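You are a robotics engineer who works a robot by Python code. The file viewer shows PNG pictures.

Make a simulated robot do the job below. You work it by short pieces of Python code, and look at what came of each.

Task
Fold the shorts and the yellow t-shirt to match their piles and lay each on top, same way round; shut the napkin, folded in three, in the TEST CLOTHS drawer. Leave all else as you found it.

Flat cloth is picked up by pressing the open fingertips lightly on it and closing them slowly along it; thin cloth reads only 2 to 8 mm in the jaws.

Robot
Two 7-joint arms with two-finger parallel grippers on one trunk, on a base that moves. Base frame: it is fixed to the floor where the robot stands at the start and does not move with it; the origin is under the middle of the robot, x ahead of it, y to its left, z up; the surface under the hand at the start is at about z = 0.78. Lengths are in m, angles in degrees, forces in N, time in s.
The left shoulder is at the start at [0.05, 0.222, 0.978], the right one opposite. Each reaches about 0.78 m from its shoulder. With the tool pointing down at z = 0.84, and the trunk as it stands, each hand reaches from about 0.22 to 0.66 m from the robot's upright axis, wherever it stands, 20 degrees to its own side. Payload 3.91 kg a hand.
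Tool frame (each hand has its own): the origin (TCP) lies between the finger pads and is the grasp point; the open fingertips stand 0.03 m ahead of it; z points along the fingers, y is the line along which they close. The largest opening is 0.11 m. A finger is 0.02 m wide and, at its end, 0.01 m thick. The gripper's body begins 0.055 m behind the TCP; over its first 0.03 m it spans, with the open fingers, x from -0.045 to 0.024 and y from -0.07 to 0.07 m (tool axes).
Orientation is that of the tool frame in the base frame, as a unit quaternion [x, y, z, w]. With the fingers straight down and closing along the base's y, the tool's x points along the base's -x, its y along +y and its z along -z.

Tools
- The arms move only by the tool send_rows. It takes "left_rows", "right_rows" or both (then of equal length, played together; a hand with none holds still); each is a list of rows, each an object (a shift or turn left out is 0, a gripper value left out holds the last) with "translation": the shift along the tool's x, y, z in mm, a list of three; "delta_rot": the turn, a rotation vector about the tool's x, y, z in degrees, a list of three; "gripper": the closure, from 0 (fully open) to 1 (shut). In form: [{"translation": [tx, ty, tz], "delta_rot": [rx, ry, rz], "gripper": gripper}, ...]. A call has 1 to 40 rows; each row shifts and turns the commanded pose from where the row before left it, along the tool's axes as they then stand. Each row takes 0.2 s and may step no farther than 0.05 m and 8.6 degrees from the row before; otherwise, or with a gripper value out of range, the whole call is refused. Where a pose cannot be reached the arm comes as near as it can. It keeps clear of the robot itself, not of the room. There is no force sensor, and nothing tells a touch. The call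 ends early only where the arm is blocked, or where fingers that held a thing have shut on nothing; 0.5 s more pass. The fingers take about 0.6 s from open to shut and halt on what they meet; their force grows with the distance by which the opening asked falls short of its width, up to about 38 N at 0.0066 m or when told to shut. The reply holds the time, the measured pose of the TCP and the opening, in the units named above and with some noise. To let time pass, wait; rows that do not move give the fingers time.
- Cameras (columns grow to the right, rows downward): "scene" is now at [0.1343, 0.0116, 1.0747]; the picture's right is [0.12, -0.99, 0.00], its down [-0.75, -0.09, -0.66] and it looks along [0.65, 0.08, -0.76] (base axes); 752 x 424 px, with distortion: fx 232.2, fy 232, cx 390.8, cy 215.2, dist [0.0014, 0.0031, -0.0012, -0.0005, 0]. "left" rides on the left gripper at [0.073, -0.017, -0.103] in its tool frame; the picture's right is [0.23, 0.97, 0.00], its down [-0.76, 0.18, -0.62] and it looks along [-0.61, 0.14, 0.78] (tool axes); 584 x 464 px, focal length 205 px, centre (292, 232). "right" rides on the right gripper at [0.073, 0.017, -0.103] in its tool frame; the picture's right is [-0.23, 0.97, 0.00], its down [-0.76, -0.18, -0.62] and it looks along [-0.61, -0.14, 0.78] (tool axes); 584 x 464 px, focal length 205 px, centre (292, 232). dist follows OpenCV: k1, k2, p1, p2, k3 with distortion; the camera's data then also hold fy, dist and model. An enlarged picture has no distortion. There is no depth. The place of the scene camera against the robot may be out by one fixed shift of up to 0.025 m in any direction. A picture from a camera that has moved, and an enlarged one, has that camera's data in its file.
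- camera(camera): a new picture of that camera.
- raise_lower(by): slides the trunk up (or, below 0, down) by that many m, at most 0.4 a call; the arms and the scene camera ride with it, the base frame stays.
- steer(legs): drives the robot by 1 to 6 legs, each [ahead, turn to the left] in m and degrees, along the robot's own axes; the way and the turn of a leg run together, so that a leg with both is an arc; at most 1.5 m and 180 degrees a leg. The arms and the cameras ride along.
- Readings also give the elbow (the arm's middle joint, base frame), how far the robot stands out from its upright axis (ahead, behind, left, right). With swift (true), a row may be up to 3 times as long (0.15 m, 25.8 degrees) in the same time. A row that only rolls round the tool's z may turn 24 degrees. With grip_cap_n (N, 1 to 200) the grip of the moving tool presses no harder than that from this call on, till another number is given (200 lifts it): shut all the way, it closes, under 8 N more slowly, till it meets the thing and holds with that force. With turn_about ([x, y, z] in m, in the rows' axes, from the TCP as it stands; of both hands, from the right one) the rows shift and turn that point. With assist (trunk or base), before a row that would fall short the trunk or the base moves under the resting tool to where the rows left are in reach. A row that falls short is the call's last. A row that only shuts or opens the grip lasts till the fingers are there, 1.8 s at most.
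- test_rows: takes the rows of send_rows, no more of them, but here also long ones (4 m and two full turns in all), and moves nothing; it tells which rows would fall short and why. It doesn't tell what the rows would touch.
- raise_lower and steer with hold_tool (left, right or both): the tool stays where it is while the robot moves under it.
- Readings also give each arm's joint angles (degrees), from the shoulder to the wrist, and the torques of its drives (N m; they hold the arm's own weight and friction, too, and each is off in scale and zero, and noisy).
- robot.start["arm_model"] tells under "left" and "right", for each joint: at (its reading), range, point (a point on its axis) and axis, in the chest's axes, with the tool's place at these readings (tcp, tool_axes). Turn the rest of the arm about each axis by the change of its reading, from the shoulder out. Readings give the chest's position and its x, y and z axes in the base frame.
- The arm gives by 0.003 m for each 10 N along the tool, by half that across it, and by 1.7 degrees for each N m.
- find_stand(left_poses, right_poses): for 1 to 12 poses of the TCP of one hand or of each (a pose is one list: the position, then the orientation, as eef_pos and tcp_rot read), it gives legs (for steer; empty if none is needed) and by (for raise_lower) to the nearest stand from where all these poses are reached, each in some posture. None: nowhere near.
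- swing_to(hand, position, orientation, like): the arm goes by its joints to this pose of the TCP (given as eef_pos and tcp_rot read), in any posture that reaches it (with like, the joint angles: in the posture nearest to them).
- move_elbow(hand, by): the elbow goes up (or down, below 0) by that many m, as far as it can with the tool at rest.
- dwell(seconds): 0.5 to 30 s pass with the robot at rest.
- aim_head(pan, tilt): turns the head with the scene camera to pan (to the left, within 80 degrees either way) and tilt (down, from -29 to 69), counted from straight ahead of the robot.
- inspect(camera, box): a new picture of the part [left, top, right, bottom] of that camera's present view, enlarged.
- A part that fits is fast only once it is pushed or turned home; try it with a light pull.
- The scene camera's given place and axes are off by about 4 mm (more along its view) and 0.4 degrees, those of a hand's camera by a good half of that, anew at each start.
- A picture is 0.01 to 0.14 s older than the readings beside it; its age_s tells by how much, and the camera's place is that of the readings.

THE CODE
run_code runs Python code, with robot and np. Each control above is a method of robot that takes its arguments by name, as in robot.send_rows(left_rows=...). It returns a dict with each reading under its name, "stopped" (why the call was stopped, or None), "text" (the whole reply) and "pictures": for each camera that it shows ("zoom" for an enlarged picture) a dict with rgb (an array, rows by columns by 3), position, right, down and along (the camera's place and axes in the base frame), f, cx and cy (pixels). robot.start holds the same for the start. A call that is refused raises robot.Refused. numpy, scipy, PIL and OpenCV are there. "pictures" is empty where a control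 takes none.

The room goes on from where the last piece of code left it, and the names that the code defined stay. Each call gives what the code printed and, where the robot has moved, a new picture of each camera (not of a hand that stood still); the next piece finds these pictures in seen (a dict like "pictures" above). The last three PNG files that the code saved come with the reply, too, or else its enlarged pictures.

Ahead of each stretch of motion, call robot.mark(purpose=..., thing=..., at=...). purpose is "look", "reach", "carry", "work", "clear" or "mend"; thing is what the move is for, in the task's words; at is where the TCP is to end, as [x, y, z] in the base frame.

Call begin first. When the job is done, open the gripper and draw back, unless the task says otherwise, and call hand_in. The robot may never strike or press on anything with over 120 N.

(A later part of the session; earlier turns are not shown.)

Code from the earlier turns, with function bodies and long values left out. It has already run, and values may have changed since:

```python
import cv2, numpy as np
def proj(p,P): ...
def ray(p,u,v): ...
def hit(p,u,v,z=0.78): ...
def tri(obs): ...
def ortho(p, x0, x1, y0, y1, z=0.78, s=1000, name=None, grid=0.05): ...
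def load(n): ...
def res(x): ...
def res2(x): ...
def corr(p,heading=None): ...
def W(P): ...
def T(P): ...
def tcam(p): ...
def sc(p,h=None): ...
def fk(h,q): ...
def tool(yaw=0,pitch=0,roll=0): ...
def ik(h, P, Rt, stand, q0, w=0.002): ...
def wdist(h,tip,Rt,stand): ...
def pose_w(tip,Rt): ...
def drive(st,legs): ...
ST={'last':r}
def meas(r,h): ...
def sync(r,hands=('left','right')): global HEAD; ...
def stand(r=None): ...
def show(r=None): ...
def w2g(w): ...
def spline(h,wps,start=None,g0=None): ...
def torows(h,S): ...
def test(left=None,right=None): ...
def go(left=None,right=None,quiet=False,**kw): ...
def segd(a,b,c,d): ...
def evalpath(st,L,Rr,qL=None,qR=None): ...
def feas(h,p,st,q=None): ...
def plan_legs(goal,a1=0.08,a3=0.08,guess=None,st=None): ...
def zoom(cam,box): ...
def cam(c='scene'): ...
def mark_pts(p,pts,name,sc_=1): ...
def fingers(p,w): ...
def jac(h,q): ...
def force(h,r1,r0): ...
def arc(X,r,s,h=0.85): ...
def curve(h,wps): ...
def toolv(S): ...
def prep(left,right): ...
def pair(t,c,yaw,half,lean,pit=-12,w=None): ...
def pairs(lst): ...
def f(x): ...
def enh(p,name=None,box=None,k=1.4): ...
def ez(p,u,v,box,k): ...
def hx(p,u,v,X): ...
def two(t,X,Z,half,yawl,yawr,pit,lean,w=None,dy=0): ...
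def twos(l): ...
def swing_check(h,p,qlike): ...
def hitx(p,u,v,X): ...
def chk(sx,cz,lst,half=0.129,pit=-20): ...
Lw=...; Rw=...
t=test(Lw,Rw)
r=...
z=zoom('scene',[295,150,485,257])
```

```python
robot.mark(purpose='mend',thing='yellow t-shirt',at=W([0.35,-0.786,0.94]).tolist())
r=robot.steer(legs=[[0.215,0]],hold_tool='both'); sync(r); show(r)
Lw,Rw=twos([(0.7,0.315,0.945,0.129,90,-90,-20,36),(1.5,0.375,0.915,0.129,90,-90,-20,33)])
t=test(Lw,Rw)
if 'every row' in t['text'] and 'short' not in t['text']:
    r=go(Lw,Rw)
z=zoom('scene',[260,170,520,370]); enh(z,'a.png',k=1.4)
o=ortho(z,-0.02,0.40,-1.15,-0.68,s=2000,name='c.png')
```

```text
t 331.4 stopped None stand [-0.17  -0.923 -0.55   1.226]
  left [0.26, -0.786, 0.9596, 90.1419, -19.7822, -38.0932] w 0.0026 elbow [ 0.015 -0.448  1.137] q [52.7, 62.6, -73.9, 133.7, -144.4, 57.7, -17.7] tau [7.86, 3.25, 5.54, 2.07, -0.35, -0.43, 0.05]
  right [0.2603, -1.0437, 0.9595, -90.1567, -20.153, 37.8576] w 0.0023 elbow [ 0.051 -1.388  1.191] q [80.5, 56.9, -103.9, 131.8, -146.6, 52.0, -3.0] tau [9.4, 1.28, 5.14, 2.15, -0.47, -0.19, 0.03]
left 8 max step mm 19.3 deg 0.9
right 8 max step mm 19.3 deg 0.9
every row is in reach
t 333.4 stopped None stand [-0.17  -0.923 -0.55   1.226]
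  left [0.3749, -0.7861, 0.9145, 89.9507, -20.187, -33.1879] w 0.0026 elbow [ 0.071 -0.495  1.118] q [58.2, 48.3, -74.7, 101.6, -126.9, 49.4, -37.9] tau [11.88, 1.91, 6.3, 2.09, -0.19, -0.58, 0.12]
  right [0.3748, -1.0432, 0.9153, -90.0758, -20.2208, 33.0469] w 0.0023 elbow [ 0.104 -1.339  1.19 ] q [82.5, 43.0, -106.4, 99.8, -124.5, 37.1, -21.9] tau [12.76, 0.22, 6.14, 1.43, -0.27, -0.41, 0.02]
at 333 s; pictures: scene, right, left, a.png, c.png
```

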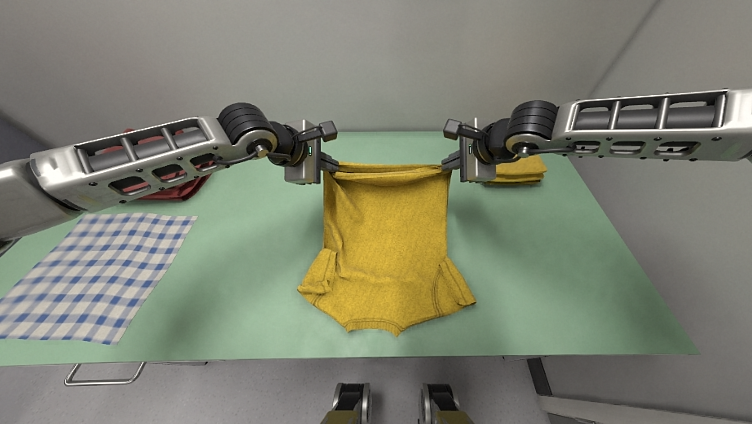

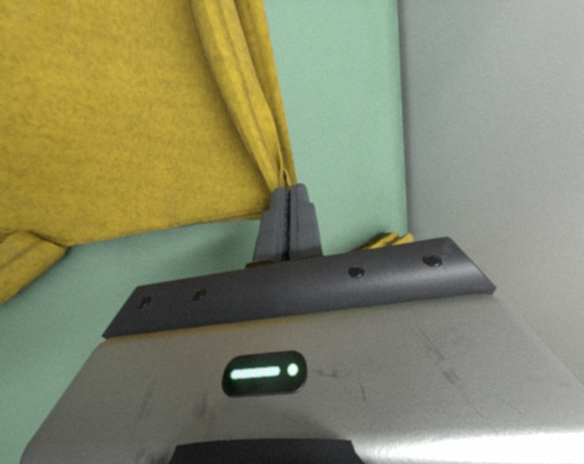

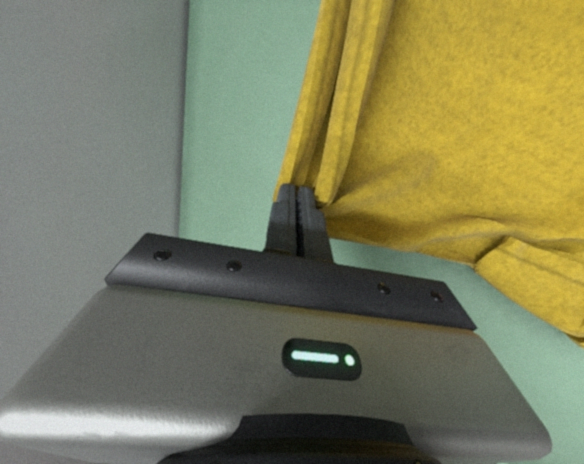

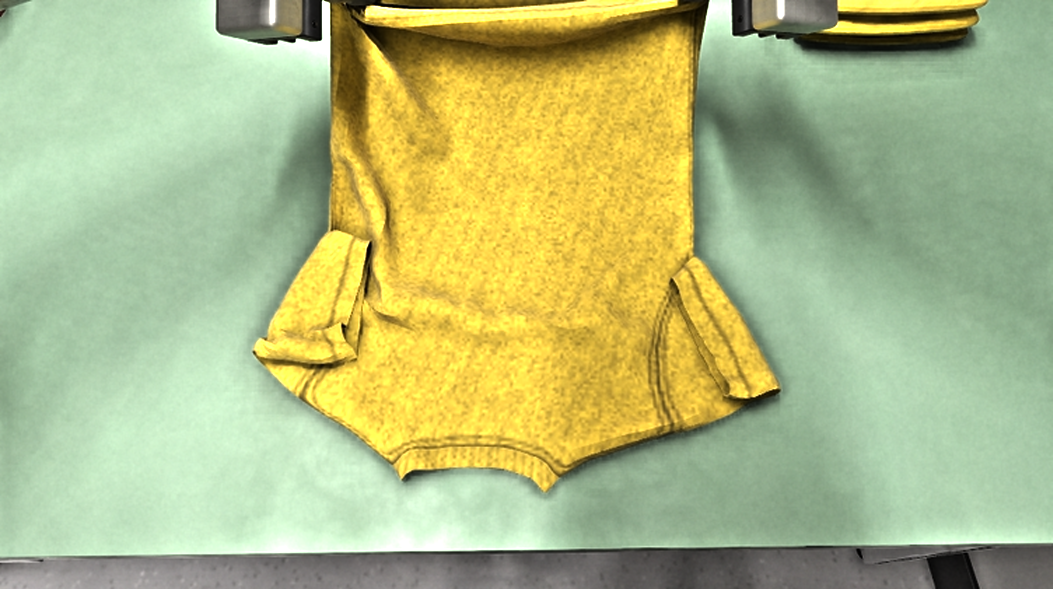

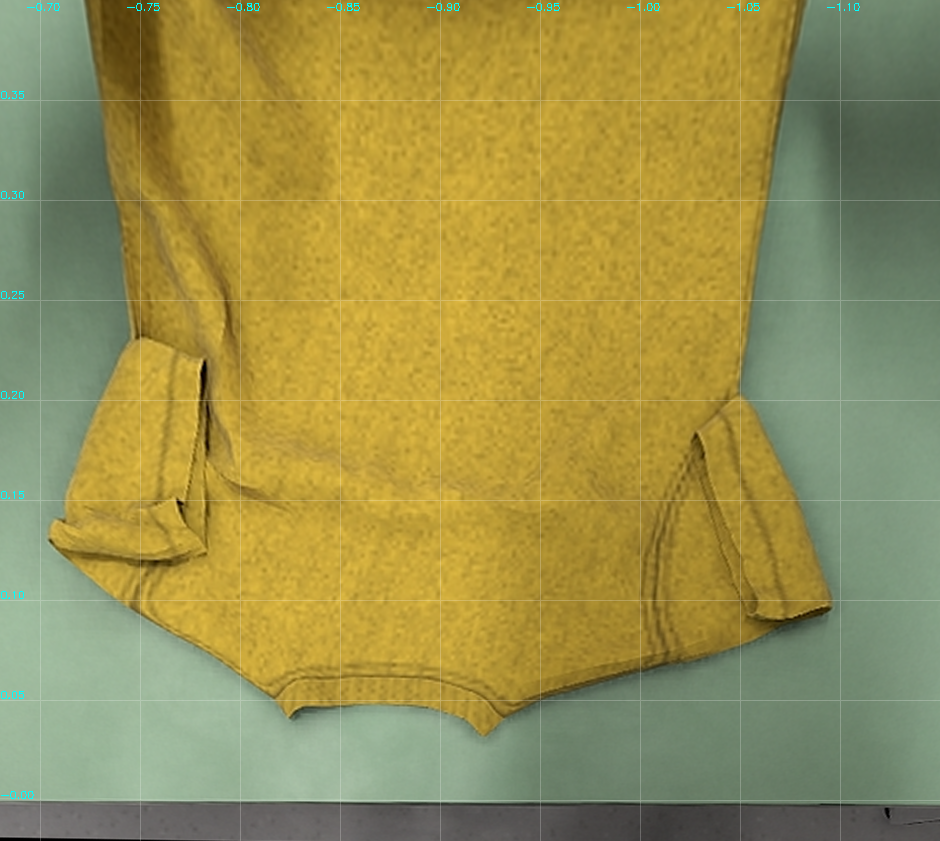

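```python
Lw=[(0.7,0.428,-0.789,0.86,87,-20,-30),(1.4,0.463,-0.792,0.805,85,-20,-28),(1.8,0.467,-0.792,0.793,85,-20,-28)]
Rw=[(0.7,0.418,-1.046,0.86,-93,-20,30),(1.4,0.445,-1.049,0.805,-95,-20,28),(1.8,0.449,-1.049,0.793,-95,-20,28)]
t=test(Lw,Rw)
if 'every row' in t['text'] and 'short' not in t['text']:
    robot.mark(purpose='mend',thing='yellow t-shirt',at=W([0.45,-0.785,0.82]).tolist())
    r=go(Lw,Rw)
z=zoom('scene',[260,170,520,370]); enh(z,'a.png',k=1.4)
o=ortho(z,-0.02,0.52,-1.15,-0.68,s=1800,name='c.png')
```

```text
left 9 max step mm 25.1 deg 1.4
right 9 max step mm 22.8 deg 1.4
every row is in reach
t 336.1 stopped None stand [-0.17  -0.923 -0.55   1.226]
  left [0.466, -0.7928, 0.794, 85.3539, -20.3368, -27.9163] w 0.0026 elbow [ 0.125 -0.607  1.076] q [56.7, 22.9, -74.3, 48.4, -99.5, 39.4, -82.5] tau [14.61, 1.4, 4.17, 2.28, 0.12, -0.56, 0.15]
  right [0.4482, -1.0488, 0.7929, -95.1088, -20.2509, 28.0559] w 0.0023 elbow [ 0.138 -1.252  1.122] q [69.3, 23.9, -105.9, 58.6, -101.0, 25.9, -47.3] tau [14.95, 0.68, 4.34, 0.55, -0.04, -0.6, 0.07]
at 336 s; pictures: scene, right, left, a.png, c.png
```

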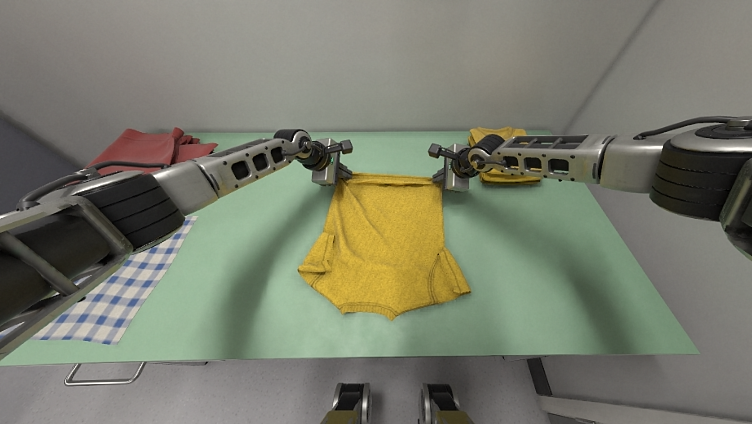

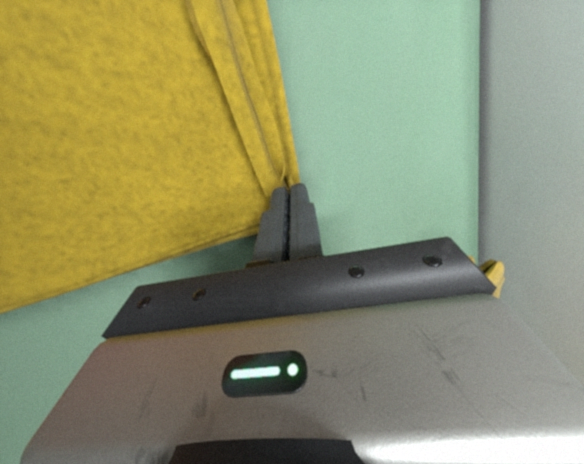

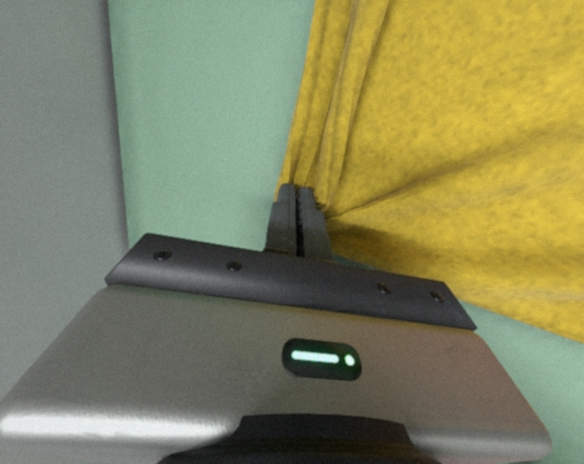

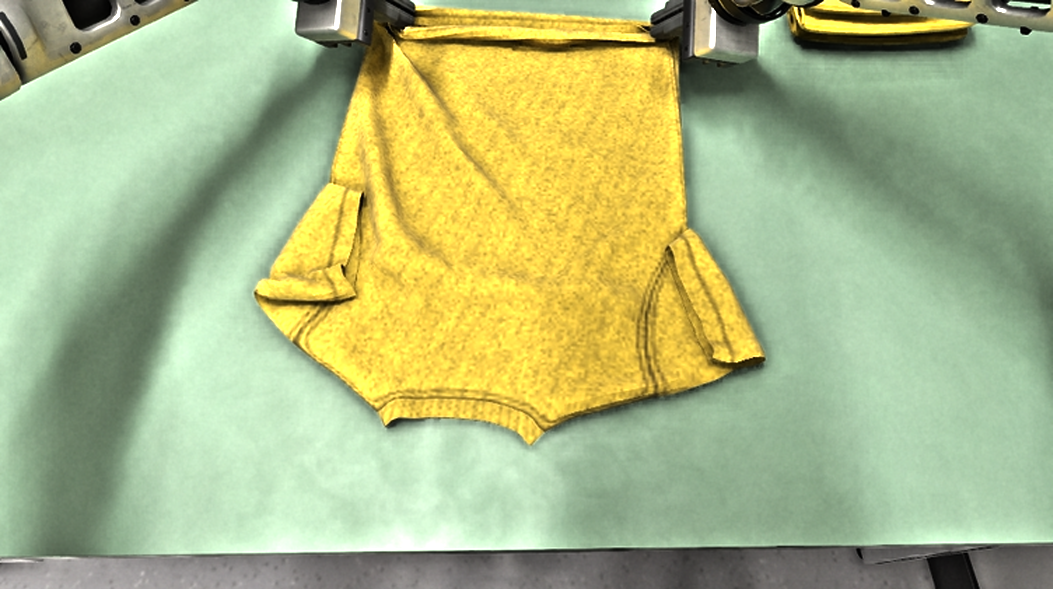

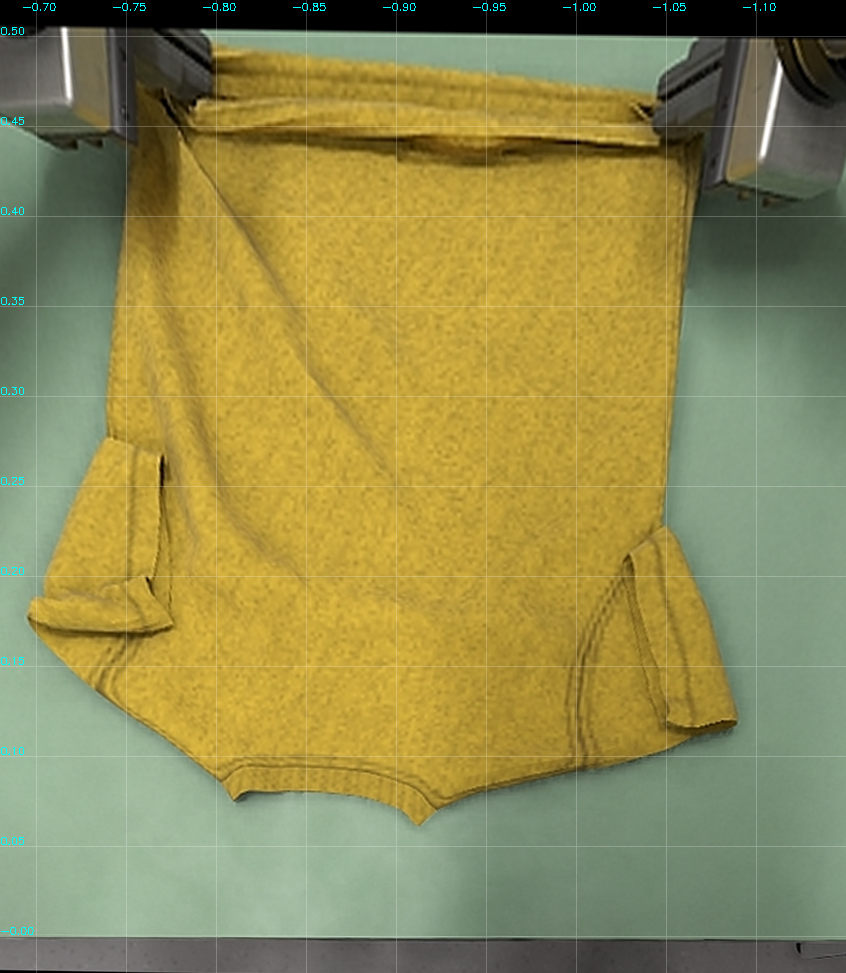

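```python
Lw=[(0.6,0.467,-0.782,0.793,88,-20,-29),(1.2,0.482,-0.782,0.800,88,-20,-31,0.035),(1.7,0.497,-0.778,0.825,88,-20,-33,0.036),(2.4,0.48,-0.765,0.885,80,-18,-33,0.036)]
Rw=[(0.6,0.474,-1.040,0.793,-92,-20,29),(1.2,0.489,-1.040,0.800,-92,-20,31,0.035),(1.7,0.503,-1.044,0.825,-92,-20,33,0.036),(2.4,0.485,-1.055,0.885,-84,-18,33,0.036)]
t=test(Lw,Rw)
if 'every row' in t['text'] and 'short' not in t['text']:
    robot.mark(purpose='mend',thing='yellow t-shirt',at=W([0.465,-0.76,0.91]).tolist())
    r=go(Lw,Rw)
z=zoom('scene',[260,150,520,350]); enh(z,'a.png',k=1.4)
o=ortho(z,0.02,0.56,-1.15,-0.65,s=1800,name='c.png')
```

```text
left 12 max step mm 21.8 deg 2.8
right 12 max step mm 21.8 deg 2.8
every row is in reach
t 339.0 stopped None stand [-0.17  -0.923 -0.55   1.225]
  left [0.4797, -0.7649, 0.8856, 79.8283, -17.8625, -33.23] w 0.0346 elbow [ 0.121 -0.557  1.113] q [63.1, 33.2, -73.4, 62.9, -100.2, 44.8, -81.5] tau [14.75, 0.4, 5.94, 1.69, 0.31, -0.5, 0.07]
  right [0.4843, -1.0549, 0.8855, -83.9473, -17.7755, 33.0487] w 0.0354 elbow [ 0.143 -1.269  1.163] q [77.8, 27.2, -102.1, 60.8, -88.5, 32.3, -68.9] tau [15.84, 0.11, 5.42, 0.03, 0.09, -0.54, -0.04]
at 339 s; pictures: scene, right, left, a.png, c.png
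```

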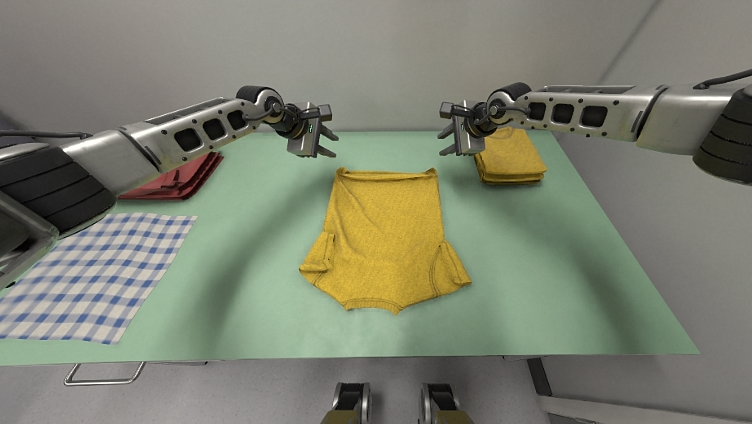

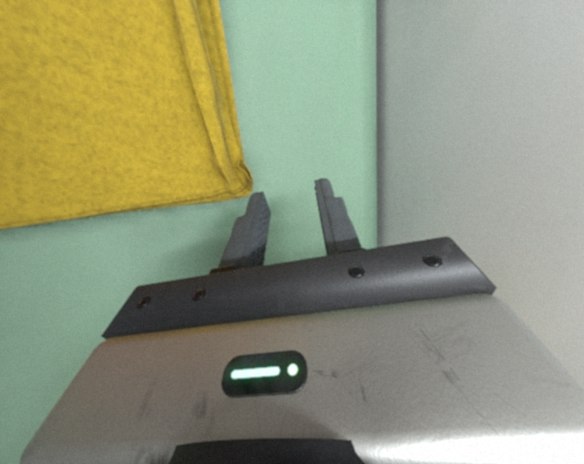

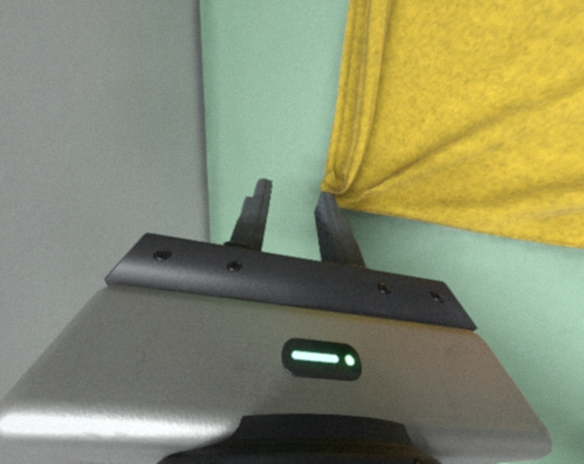

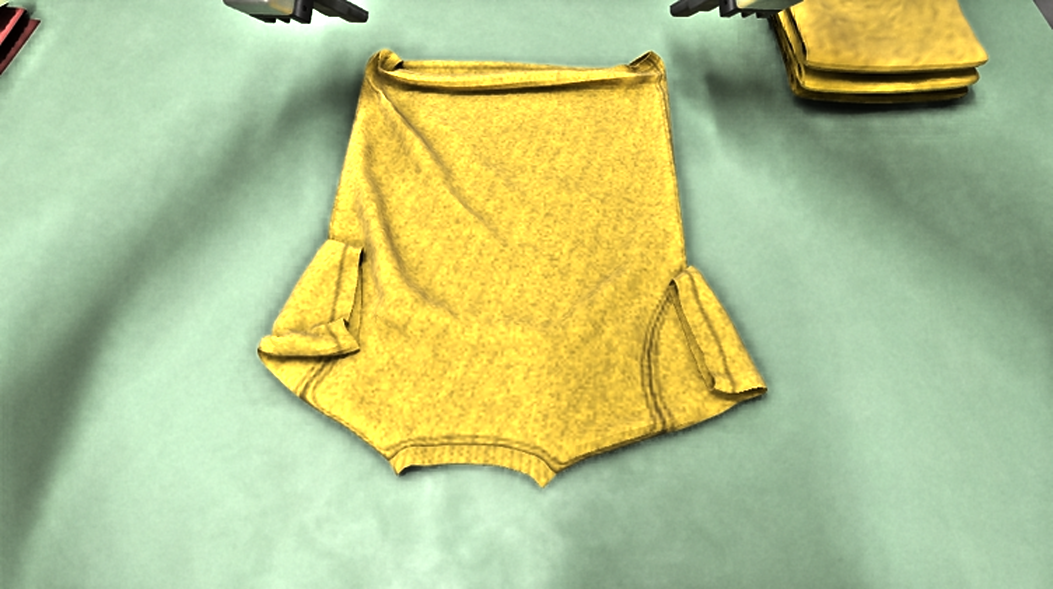

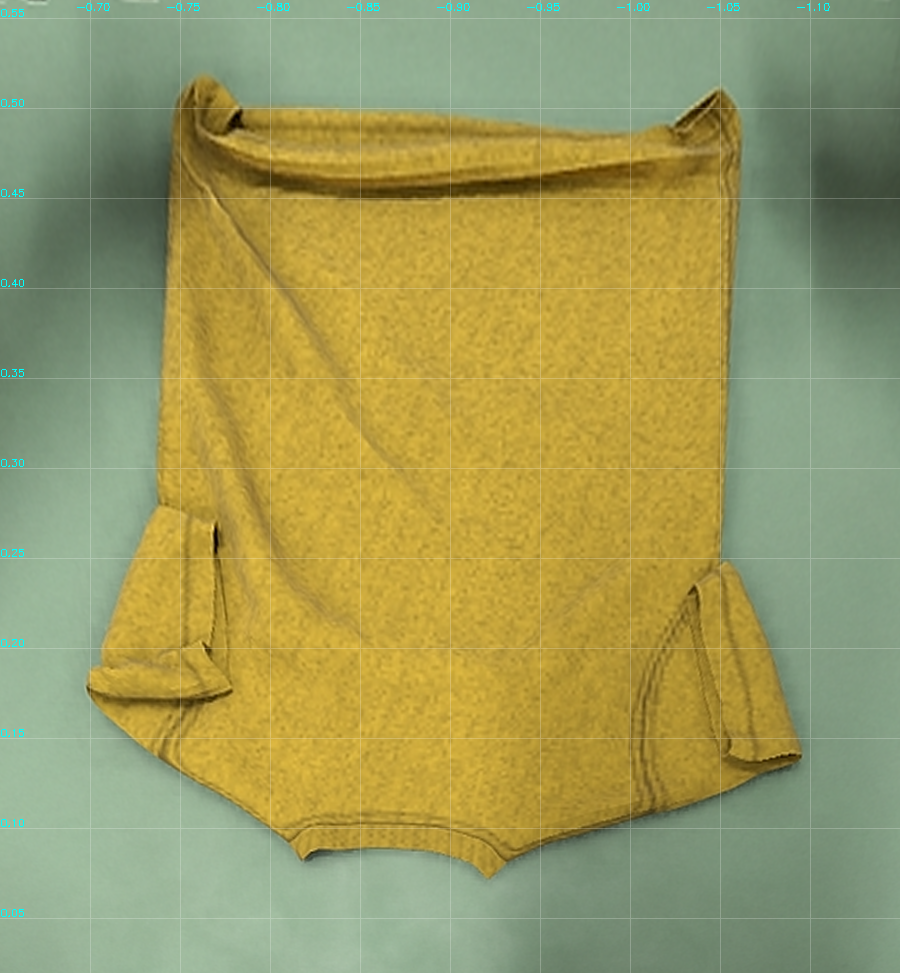

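```python
zl=zoom('left',[130,20,330,240]); enh(zl,'a.png',k=1.5)
zr=zoom('right',[270,20,470,240]); enh(zr,'b.png',k=1.5)
zs=zoom('scene',[325,150,450,205]); enh(zs,'c.png',k=1.5)
print(zl['rgb'].shape,zs['rgb'].shape)
```

```text
(464, 584, 3) (421, 752, 3)
at 339 s; pictures: a.png, b.png, c.png
```

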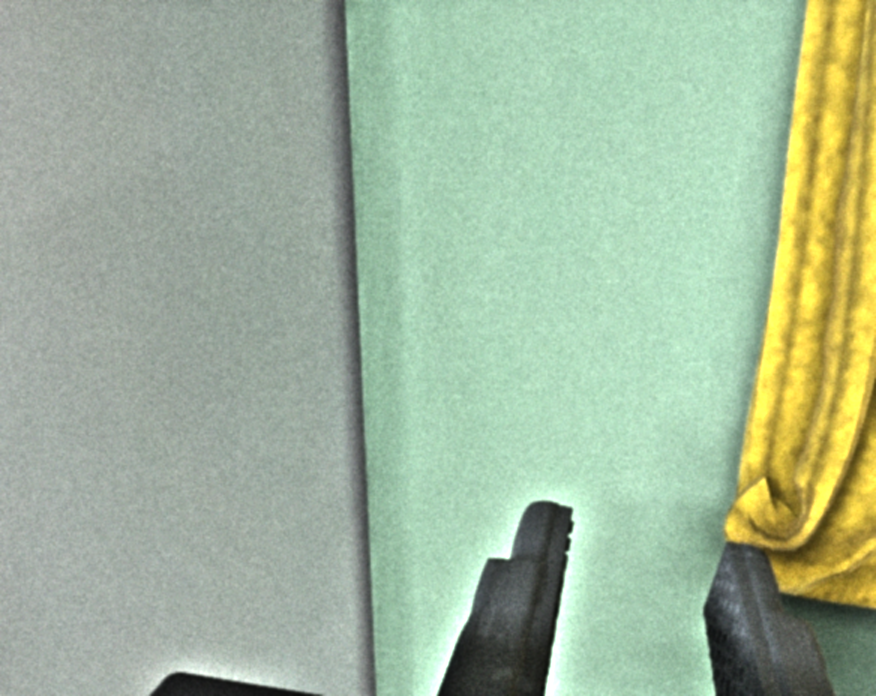

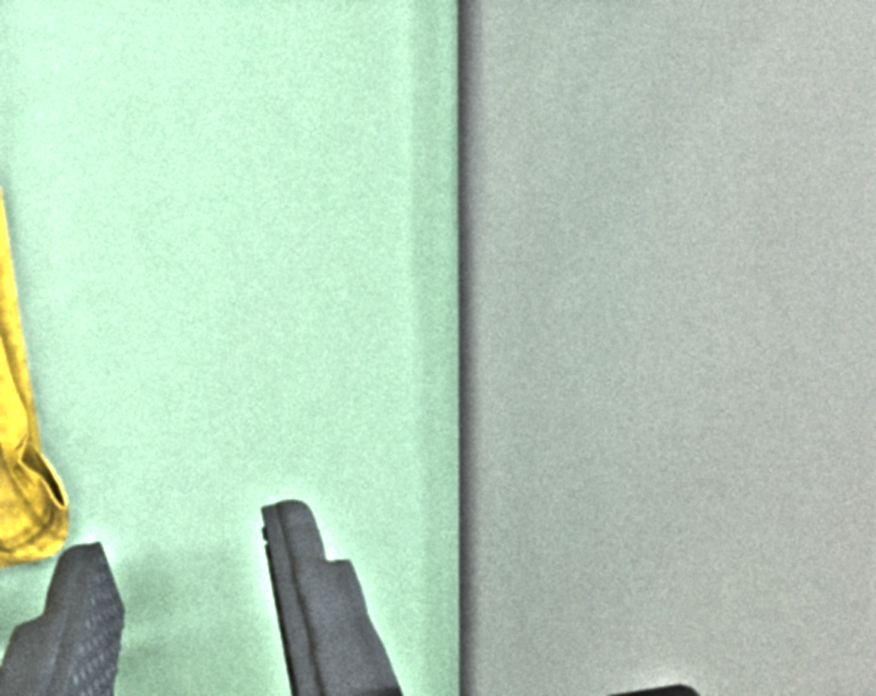

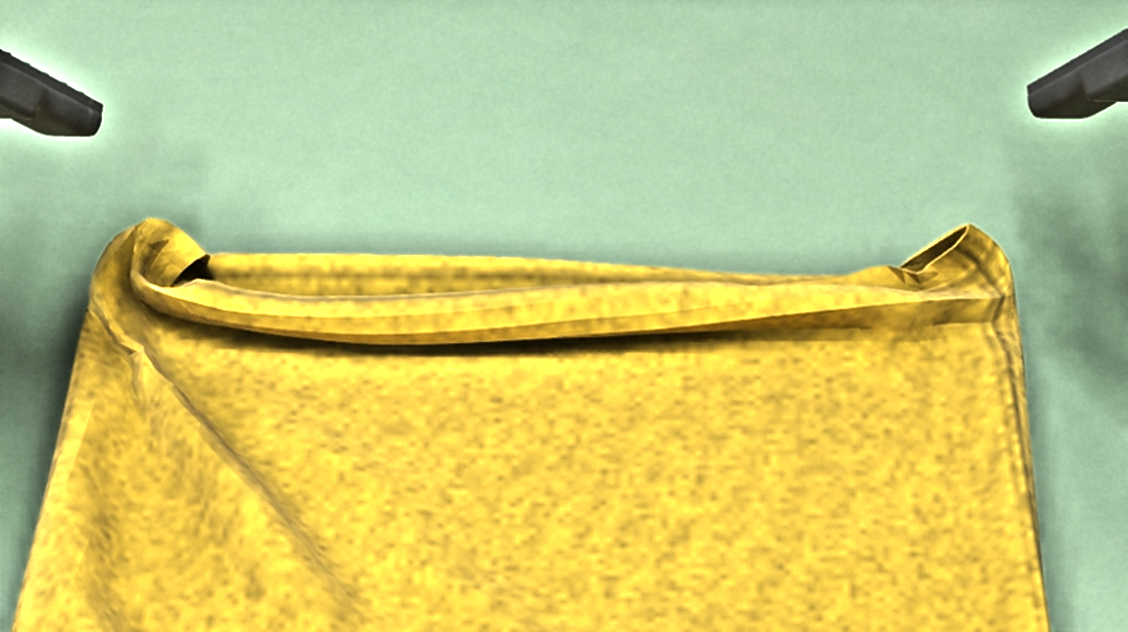

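```python
def chk1(h,s,lst,q=None):
    q=np.array(ST['last'][h+'_joint angles']) if q is None else q
    for p in lst:
        Rt=tool(*p[3:6]); q,e,pts=ik(h,np.array(p[:3])-0.03*Rt.apply([0,0,1]),Rt,np.array(s),q)
        print(h,p,'e',round(float(e),1),np.round(q).astype(int).tolist(),'elb',np.round(pts[3],2).tolist(),'wd',round(float(wdist(h,p[:3],Rt,np.array(s))),3))
    return q
for s in ([-0.15,-0.923,-0.55,1.225],[-0.17,-0.923,-0.55,1.225]):
    print(s)
    chk1('right',s,[(0.472,-1.048,0.784,-3,30,0),(0.472,-1.0,0.84,-3,36,0),(0.476,-0.945,0.80,-3,40,-20)])
    for yaw in (15,0,-20):
        chk1('left',s,[(0.17,-1.07,0.784,yaw,15,0),(0.175,-0.97,0.88,yaw/2,20,0),(0.18,-0.88,0.80,-yaw,20,-25)])
    chk1('left',s,[(0.478,-0.76,0.784,-3,30,0),(0.475,-0.86,0.80,-3,40,20)])
    for yaw in (-15,0,20):
        chk1('right',s,[(0.21,-0.72,0.784,yaw,15,0),(0.20,-0.86,0.80,-yaw,20,25)])
```

```text
[-0.15, -0.923, -0.55, 1.225]
right (0.472, -1.048, 0.784, -3, 30, 0) e 0.0 [78, 10, -128, 55, -114, 36, -105] elb [0.18, -1.18, 1.15] wd 0.538
right (0.472, -1.0, 0.84, -3, 36, 0) e 0.0 [84, 8, -126, 66, -125, 43, -90] elb [0.19, -1.17, 1.18] wd 0.514
right (0.476, -0.945, 0.8, -3, 40, -20) e 0.0 [68, -18, -129, 27, -124, 54, -107] elb [0.15, -1.04, 1.11] wd 0.579
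left (0.17, -1.07, 0.784, 15, 15, 0) e 0.0 [61, -17, -109, 73, -129, 81, -63] elb [0.14, -0.81, 1.08] wd 0.494
left (0.175, -0.97, 0.88, 7.5, 20, 0) e 0.0 [74, 3, -105, 110, -128, 91, -59] elb [0.19, -0.71, 1.14] wd 0.369
left (0.18, -0.88, 0.8, -15, 20, -25) e 0.0 [69, 40, -119, 118, -152, 37, -83] elb [0.12, -0.52, 1.13] wd 0.338
left (0.17, -1.07, 0.784, 0, 15, 0) e 0.0 [62, -15, -110, 77, -130, 77, -75] elb [0.15, -0.8, 1.09] wd 0.482
left (0.175, -0.97, 0.88, 0.0, 20, 0) e 0.0 [75, 4, -106, 112, -129, 88, -66] elb [0.19, -0.7, 1.14] wd 0.361
left (0.18, -0.88, 0.8, 0, 20, -25) e 0.0 [55, 41, -106, 120, -161, 51, -72] elb [0.09, -0.52, 1.08] wd 0.325
left (0.17, -1.07, 0.784, -20, 15, 0) e 0.0 [64, -12, -112, 82, -130, 71, -92] elb [0.16, -0.78, 1.09] wd 0.469
left (0.175, -0.97, 0.88, -10.0, 20, 0) e 0.0 [75, 7, -106, 114, -131, 85, -76] elb [0.19, -0.69, 1.14] wd 0.352
left (0.18, -0.88, 0.8, 20, 20, -25) e 1.2 [82, 18, -137, 121, -161, 61, -18] elb [0.19, -0.63, 1.17] wd 0.321
left (0.478, -0.76, 0.784, -3, 30, 0) e 0.0 [67, 23, -101, 58, -126, 41, -126] elb [0.16, -0.61, 1.11] wd 0.532
left (0.475, -0.86, 0.8, -3, 40, 20) e 0.0 [67, 1, -109, 51, -148, 59, -108] elb [0.17, -0.72, 1.1] wd 0.546
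right (0.21, -0.72, 0.784, -15, 15, 0) e 3.0 [48, -20, -90, 62, -147, 81, -81] elb [0.1, -1.03, 1.04] wd 0.559
right (0.2, -0.86, 0.8, 15, 20, 25) e 0.0 [50, 23, -93, 104, -145, 53, -100] elb [0.11, -1.24, 1.04] wd 0.391
right (0.21, -0.72, 0.784, 0, 15, 0) e 1.9 [48, -20, -90, 61, -147, 79, -95] elb [0.1, -1.03, 1.04] wd 0.546
right (0.2, -0.86, 0.8, 0, 20, 25) e 0.0 [39, 20, -86, 106, -158, 64, -87] elb [0.08, -1.23, 1.0] wd 0.384
right (0.21, -0.72, 0.784, 20, 15, 0) e 0.6 [48, -20, -90, 60, -145, 76, -115] elb [0.1, -1.03, 1.04] wd 0.533
right (0.2, -0.86, 0.8, -20, 20, 25) e 0.0 [56, 13, -106, 105, -161, 71, -46] elb [0.14, -1.19, 1.05] wd 0.387
[-0.17, -0.923, -0.55, 1.225]
right (0.472, -1.048, 0.784, -3, 30, 0) e 0.0 [75, 7, -125, 46, -108, 35, -115] elb [0.16, -1.17, 1.14] wd 0.555
right (0.472, -1.0, 0.84, -3, 36, 0) e 0.0 [83, 6, -125, 58, -121, 41, -97] elb [0.17, -1.16, 1.18] wd 0.531
right (0.476, -0.945, 0.8, -3, 40, -20) e 0.7 [60, -20, -94, 14, -154, 52, -120] elb [0.12, -1.03, 1.09] wd 0.594
left (0.17, -1.07, 0.784, 15, 15, 0) e 0.0 [61, -17, -108, 70, -128, 79, -66] elb [0.12, -0.81, 1.09] wd 0.503
left (0.175, -0.97, 0.88, 7.5, 20, 0) e 0.0 [75, 3, -105, 107, -127, 89, -63] elb [0.17, -0.71, 1.14] wd 0.38
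left (0.18, -0.88, 0.8, -15, 20, -25) e 0.0 [69, 40, -118, 114, -147, 35, -87] elb [0.11, -0.53, 1.13] wd 0.351
left (0.17, -1.07, 0.784, 0, 15, 0) e 0.0 [63, -15, -109, 74, -129, 75, -78] elb [0.13, -0.8, 1.09] wd 0.491
left (0.175, -0.97, 0.88, 0.0, 20, 0) e 0.0 [75, 5, -105, 109, -128, 86, -70] elb [0.17, -0.7, 1.14] wd 0.372
left (0.18, -0.88, 0.8, 0, 20, -25) e 0.0 [61, 40, -110, 117, -158, 48, -70] elb [0.09, -0.53, 1.1] wd 0.338
left (0.17, -1.07, 0.784, -20, 15, 0) e 0.0 [65, -11, -111, 79, -128, 69, -96] elb [0.14, -0.78, 1.1] wd 0.479
left (0.175, -0.97, 0.88, -10.0, 20, 0) e 0.0 [75, 8, -105, 111, -130, 83, -79] elb [0.17, -0.68, 1.15] wd 0.364
left (0.18, -0.88, 0.8, 20, 20, -25) e 0.8 [76, 25, -129, 118, -161, 59, -29] elb [0.15, -0.59, 1.15] wd 0.332
left (0.478, -0.76, 0.784, -3, 30, 0) e 0.0 [66, 19, -99, 49, -121, 39, -133] elb [0.15, -0.63, 1.11] wd 0.549
left (0.475, -0.86, 0.8, -3, 40, 20) e 0.0 [67, -2, -110, 41, -145, 55, -112] elb [0.15, -0.73, 1.1] wd 0.562
right (0.21, -0.72, 0.784, -15, 15, 0) e 3.3 [50, -20, -90, 59, -145, 78, -82] elb [0.09, -1.03, 1.05] wd 0.568
right (0.2, -0.86, 0.8, 15, 20, 25) e 0.0 [51, 22, -93, 101, -141, 51, -103] elb [0.1, -1.24, 1.05] wd 0.404
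right (0.21, -0.72, 0.784, 0, 15, 0) e 2.2 [50, -20, -90, 59, -145, 76, -97] elb [0.09, -1.03, 1.05] wd 0.556
right (0.2, -0.86, 0.8, 0, 20, 25) e 0.0 [41, 20, -85, 103, -155, 62, -89] elb [0.07, -1.23, 1.01] wd 0.396
right (0.21, -0.72, 0.784, 20, 15, 0) e 0.9 [50, -20, -90, 57, -143, 73, -117] elb [0.09, -1.03, 1.05] wd 0.543
right (0.2, -0.86, 0.8, -20, 20, 25) e 0.0 [52, 14, -100, 103, -161, 70, -53] elb [0.11, -1.2, 1.04] wd 0.398
at 339 s; pictures: none, as the robot has not moved
```

```python
robot.mark(purpose='reach',thing='yellow t-shirt',at=W([0.457,-1.048,0.81]).tolist())
r=robot.steer(legs=[[0.026,0]]); sync(r); show(r)
Lw=[(1.2,0.37,-0.87,0.90,45,-2,-16,0.036),(2.4,0.215,-1.03,0.875,14,12,-3,0.036),(3.1,0.168,-1.066,0.822,8,15,0,0.036)]
Rw=[(1.2,0.485,-1.06,0.885,-50,6,24,0.036),(2.4,0.47,-1.052,0.855,-12,27,5,0.036),(3.1,0.466,-1.048,0.822,-3,30,0,0.036)]
t=test(Lw,Rw)
if 'every row' in t['text'] and 'short' not in t['text']:
    r=go(Lw,Rw)
    pl=cam('left'); pr=cam('right')
    ortho(pl,0.08,0.30,-1.16,-0.96,z=0.783,s=3500,name='a.png',grid=0.02)
    ortho(pr,0.38,0.56,-1.14,-0.94,z=0.782,s=3500,name='b.png',grid=0.02)
```

```text
t 340.0 stopped None stand [-0.142 -0.923 -1.05   1.225]
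  left [0.5062, -0.7656, 0.8848, 79.9494, -18.0606, -33.0419] w 0.0346 elbow [ 0.148 -0.559  1.113] q [63.1, 33.1, -73.4, 62.7, -100.2, 44.8, -81.6] tau [15.13, 1.33, 5.55, 1.84, 0.25, -0.66, 0.04]
  right [0.5108, -1.055, 0.8843, -83.9239, -17.7843, 32.8952] w 0.0354 elbow [ 0.17  -1.269  1.163] q [77.7, 27.1, -102.0, 60.7, -88.4, 32.3, -69.1] tau [16.3, 0.32, 5.43, -0.05, 0.07, -0.7, -0.05]
left 16 max step mm 41.7 deg 6.9
right 16 max step mm 11.4 deg 7.8
every row is in reach
t 343.7 stopped None stand [-0.142 -0.923 -1.05   1.225]
  left [0.1676, -1.0662, 0.8221, 8.0977, 15.1415, -0.0861] w 0.0346 elbow [ 0.167 -0.801  1.108] q [66.7, -14.9, -108.1, 83.7, -125.7, 83.1, -63.8] tau [9.76, -3.48, 5.87, 1.77, -0.1, 0.03, 0.03]
  right [0.4655, -1.0478, 0.8225, -3.0821, 30.0182, 0.0273] w 0.0354 elbow [ 0.192 -1.215  1.177] q [82.7, 15.5, -123.3, 67.7, -119.6, 42.4, -100.8] tau [16.4, 0.26, 4.8, -0.42, -0.31, -0.07, 0.05]
at 344 s; pictures: scene, right, left, a.png, b.png
```

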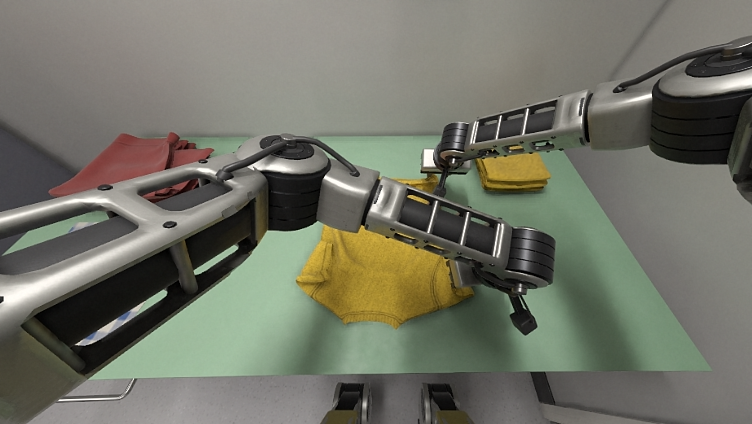

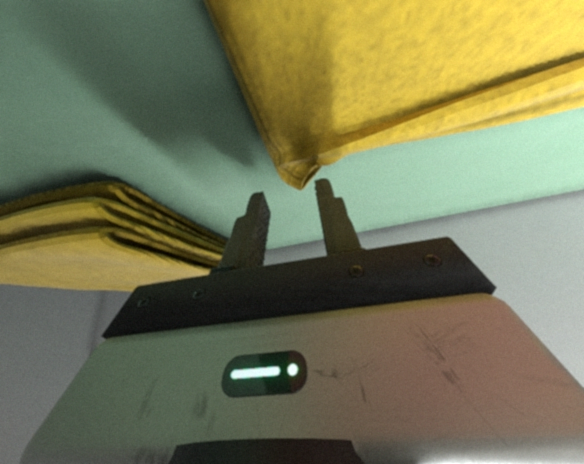

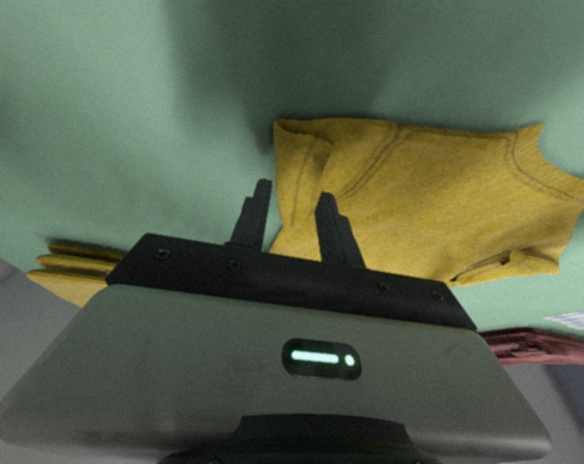

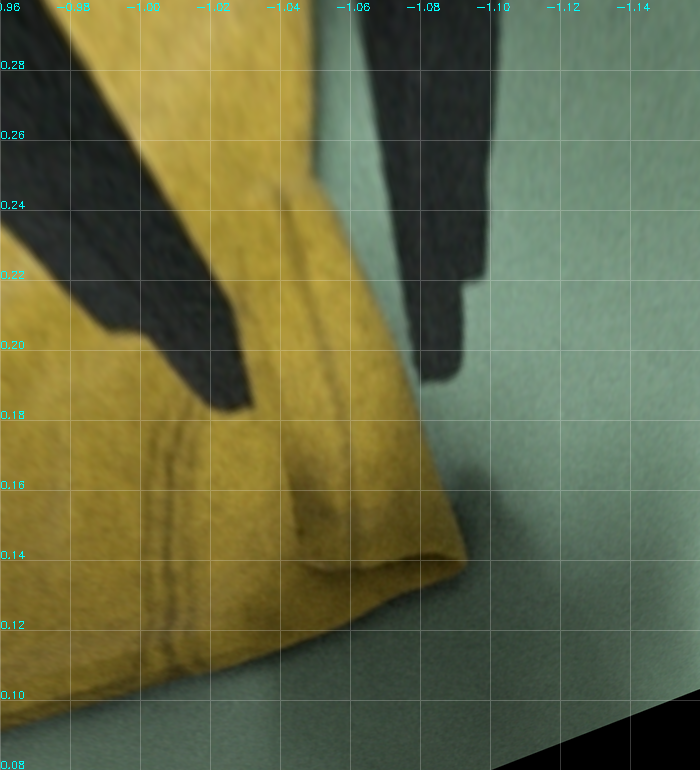

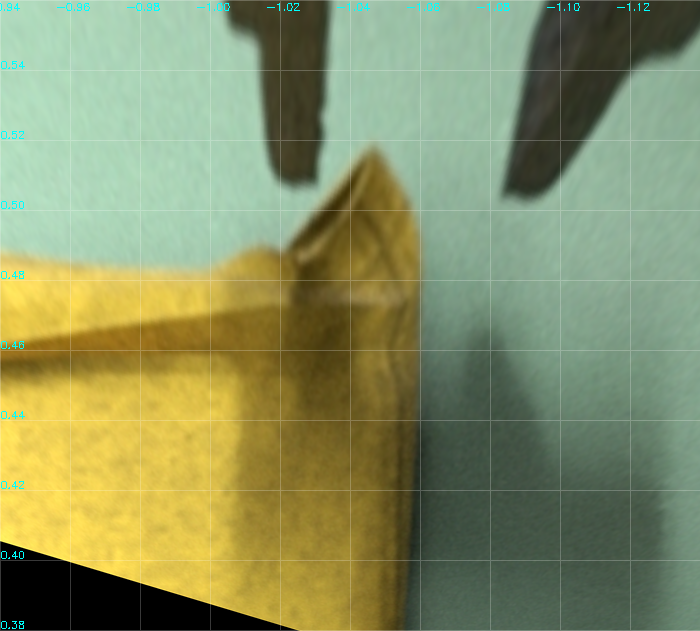

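```python
Lw=[(0.7,0.168,-1.074,0.792,11,15,3,0.036),(1.1,0.168,-1.074,0.7825,11,15,3,0.036),(2.4,0.165,-1.058,0.7825,11,15,3,0.0),(2.7,0.165,-1.0575,0.783,11,15,3,0.0),(3.3,0.166,-1.046,0.812,9,16,0,0.0)]
Rw=[(0.7,0.470,-1.0465,0.794,-3,30,1,0.036),(1.1,0.470,-1.0465,0.784,-3,30,1,0.036),(2.4,0.471,-1.0305,0.784,-3,30,1,0.0),(2.7,0.471,-1.030,0.7845,-3,30,1,0.0),(3.3,0.471,-1.018,0.808,-3,31,0,0.0)]
t=test(Lw,Rw)
if 'every row' in t['text'] and 'short' not in t['text']:
    robot.mark(purpose='reach',thing='yellow t-shirt',at=W([0.456,-1.03,0.81]).tolist())
    r=go(Lw,Rw)
```

```text
left 17 max step mm 14.0 deg 1.7
right 17 max step mm 11.6 deg 0.6
every row is in reach
t 347.6 stopped None stand [-0.142 -0.923 -1.05   1.225]
  left [0.1655, -1.0465, 0.8124, 8.7179, 16.2176, 0.054] w 0.0039 elbow [ 0.17  -0.786  1.103] q [66.2, -12.1, -109.8, 87.4, -127.9, 83.2, -61.1] tau [10.17, -3.25, 5.53, 2.29, -0.15, -0.01, 0.0]
  right [0.4706, -1.0178, 0.8087, -2.9903, 30.8573, 0.3464] w 0.0031 elbow [ 0.193 -1.186  1.161] q [79.5, 10.0, -122.5, 61.4, -120.5, 42.2, -99.8] tau [15.99, -0.29, 4.08, -0.8, -0.33, -0.19, -0.04]
at 348 s; pictures: scene, right, left
```

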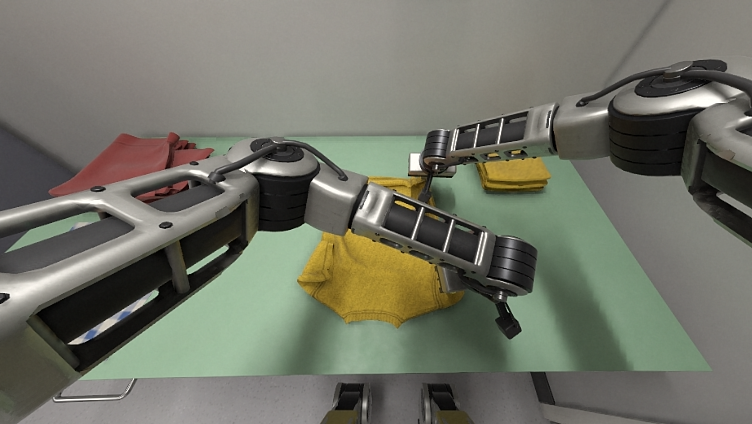

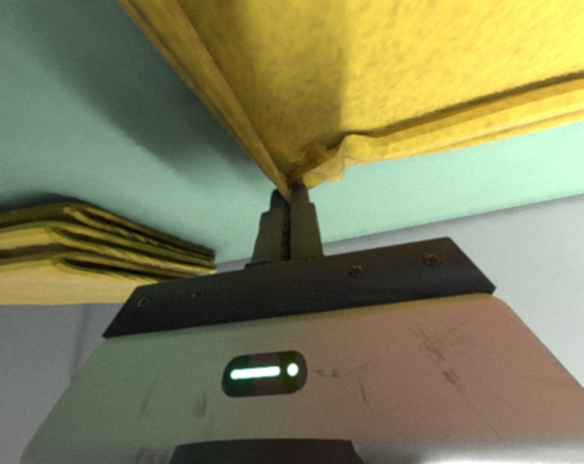

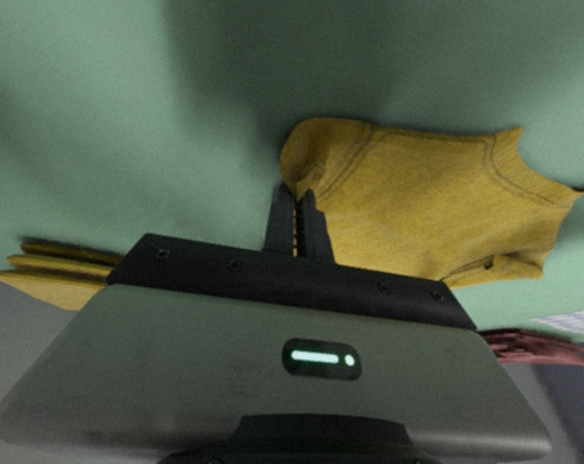

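```python
Lw=[(0.6,0.169,-1.005,0.842,3,18,-6),(1.2,0.173,-0.945,0.842,-6,20,-14),(1.9,0.177,-0.892,0.803,-15,20,-22)]
Rw=[(0.6,0.472,-1.002,0.817,-3,33,-4),(1.2,0.473,-0.980,0.815,-4,35,-10),(1.9,0.474,-0.960,0.799,-5,37,-15)]
t=test(Lw,Rw)
if 'every row' in t['text'] and 'short' not in t['text']:
    robot.mark(purpose='work',thing='yellow t-shirt',at=W([0.456,-0.953,0.822]).tolist())
    r=go(Lw,Rw)
    z=zoom('scene',[270,160,510,340]); enh(z,'a.png',k=1.4)
    o=ortho(z,0.04,0.56,-1.1,-0.66,s=1800,name='c.png')
```

```text
left 10 max step mm 23.3 deg 4.0
right 10 max step mm 9.2 deg 2.2
every row is in reach
t 350.2 stopped None stand [-0.142 -0.923 -1.05   1.225]
  left [0.177, -0.8918, 0.803, -14.8423, 19.7984, -21.6251] w 0.0039 elbow [ 0.146 -0.543  1.129] q [69.9, 36.1, -120.6, 119.9, -154.2, 43.9, -77.5] tau [9.56, -0.47, 4.59, 3.14, -0.17, -0.25, 0.05]
  right [0.474, -0.9603, 0.7996, -4.9003, 37.1818, -14.8609] w 0.0031 elbow [ 0.178 -1.081  1.124] q [71.9, -10.3, -124.5, 40.0, -125.6, 55.7, -100.9] tau [15.03, -1.83, 2.39, -1.41, -0.59, 0.08, 0.01]
at 350 s; pictures: scene, right, left, a.png, c.png
```

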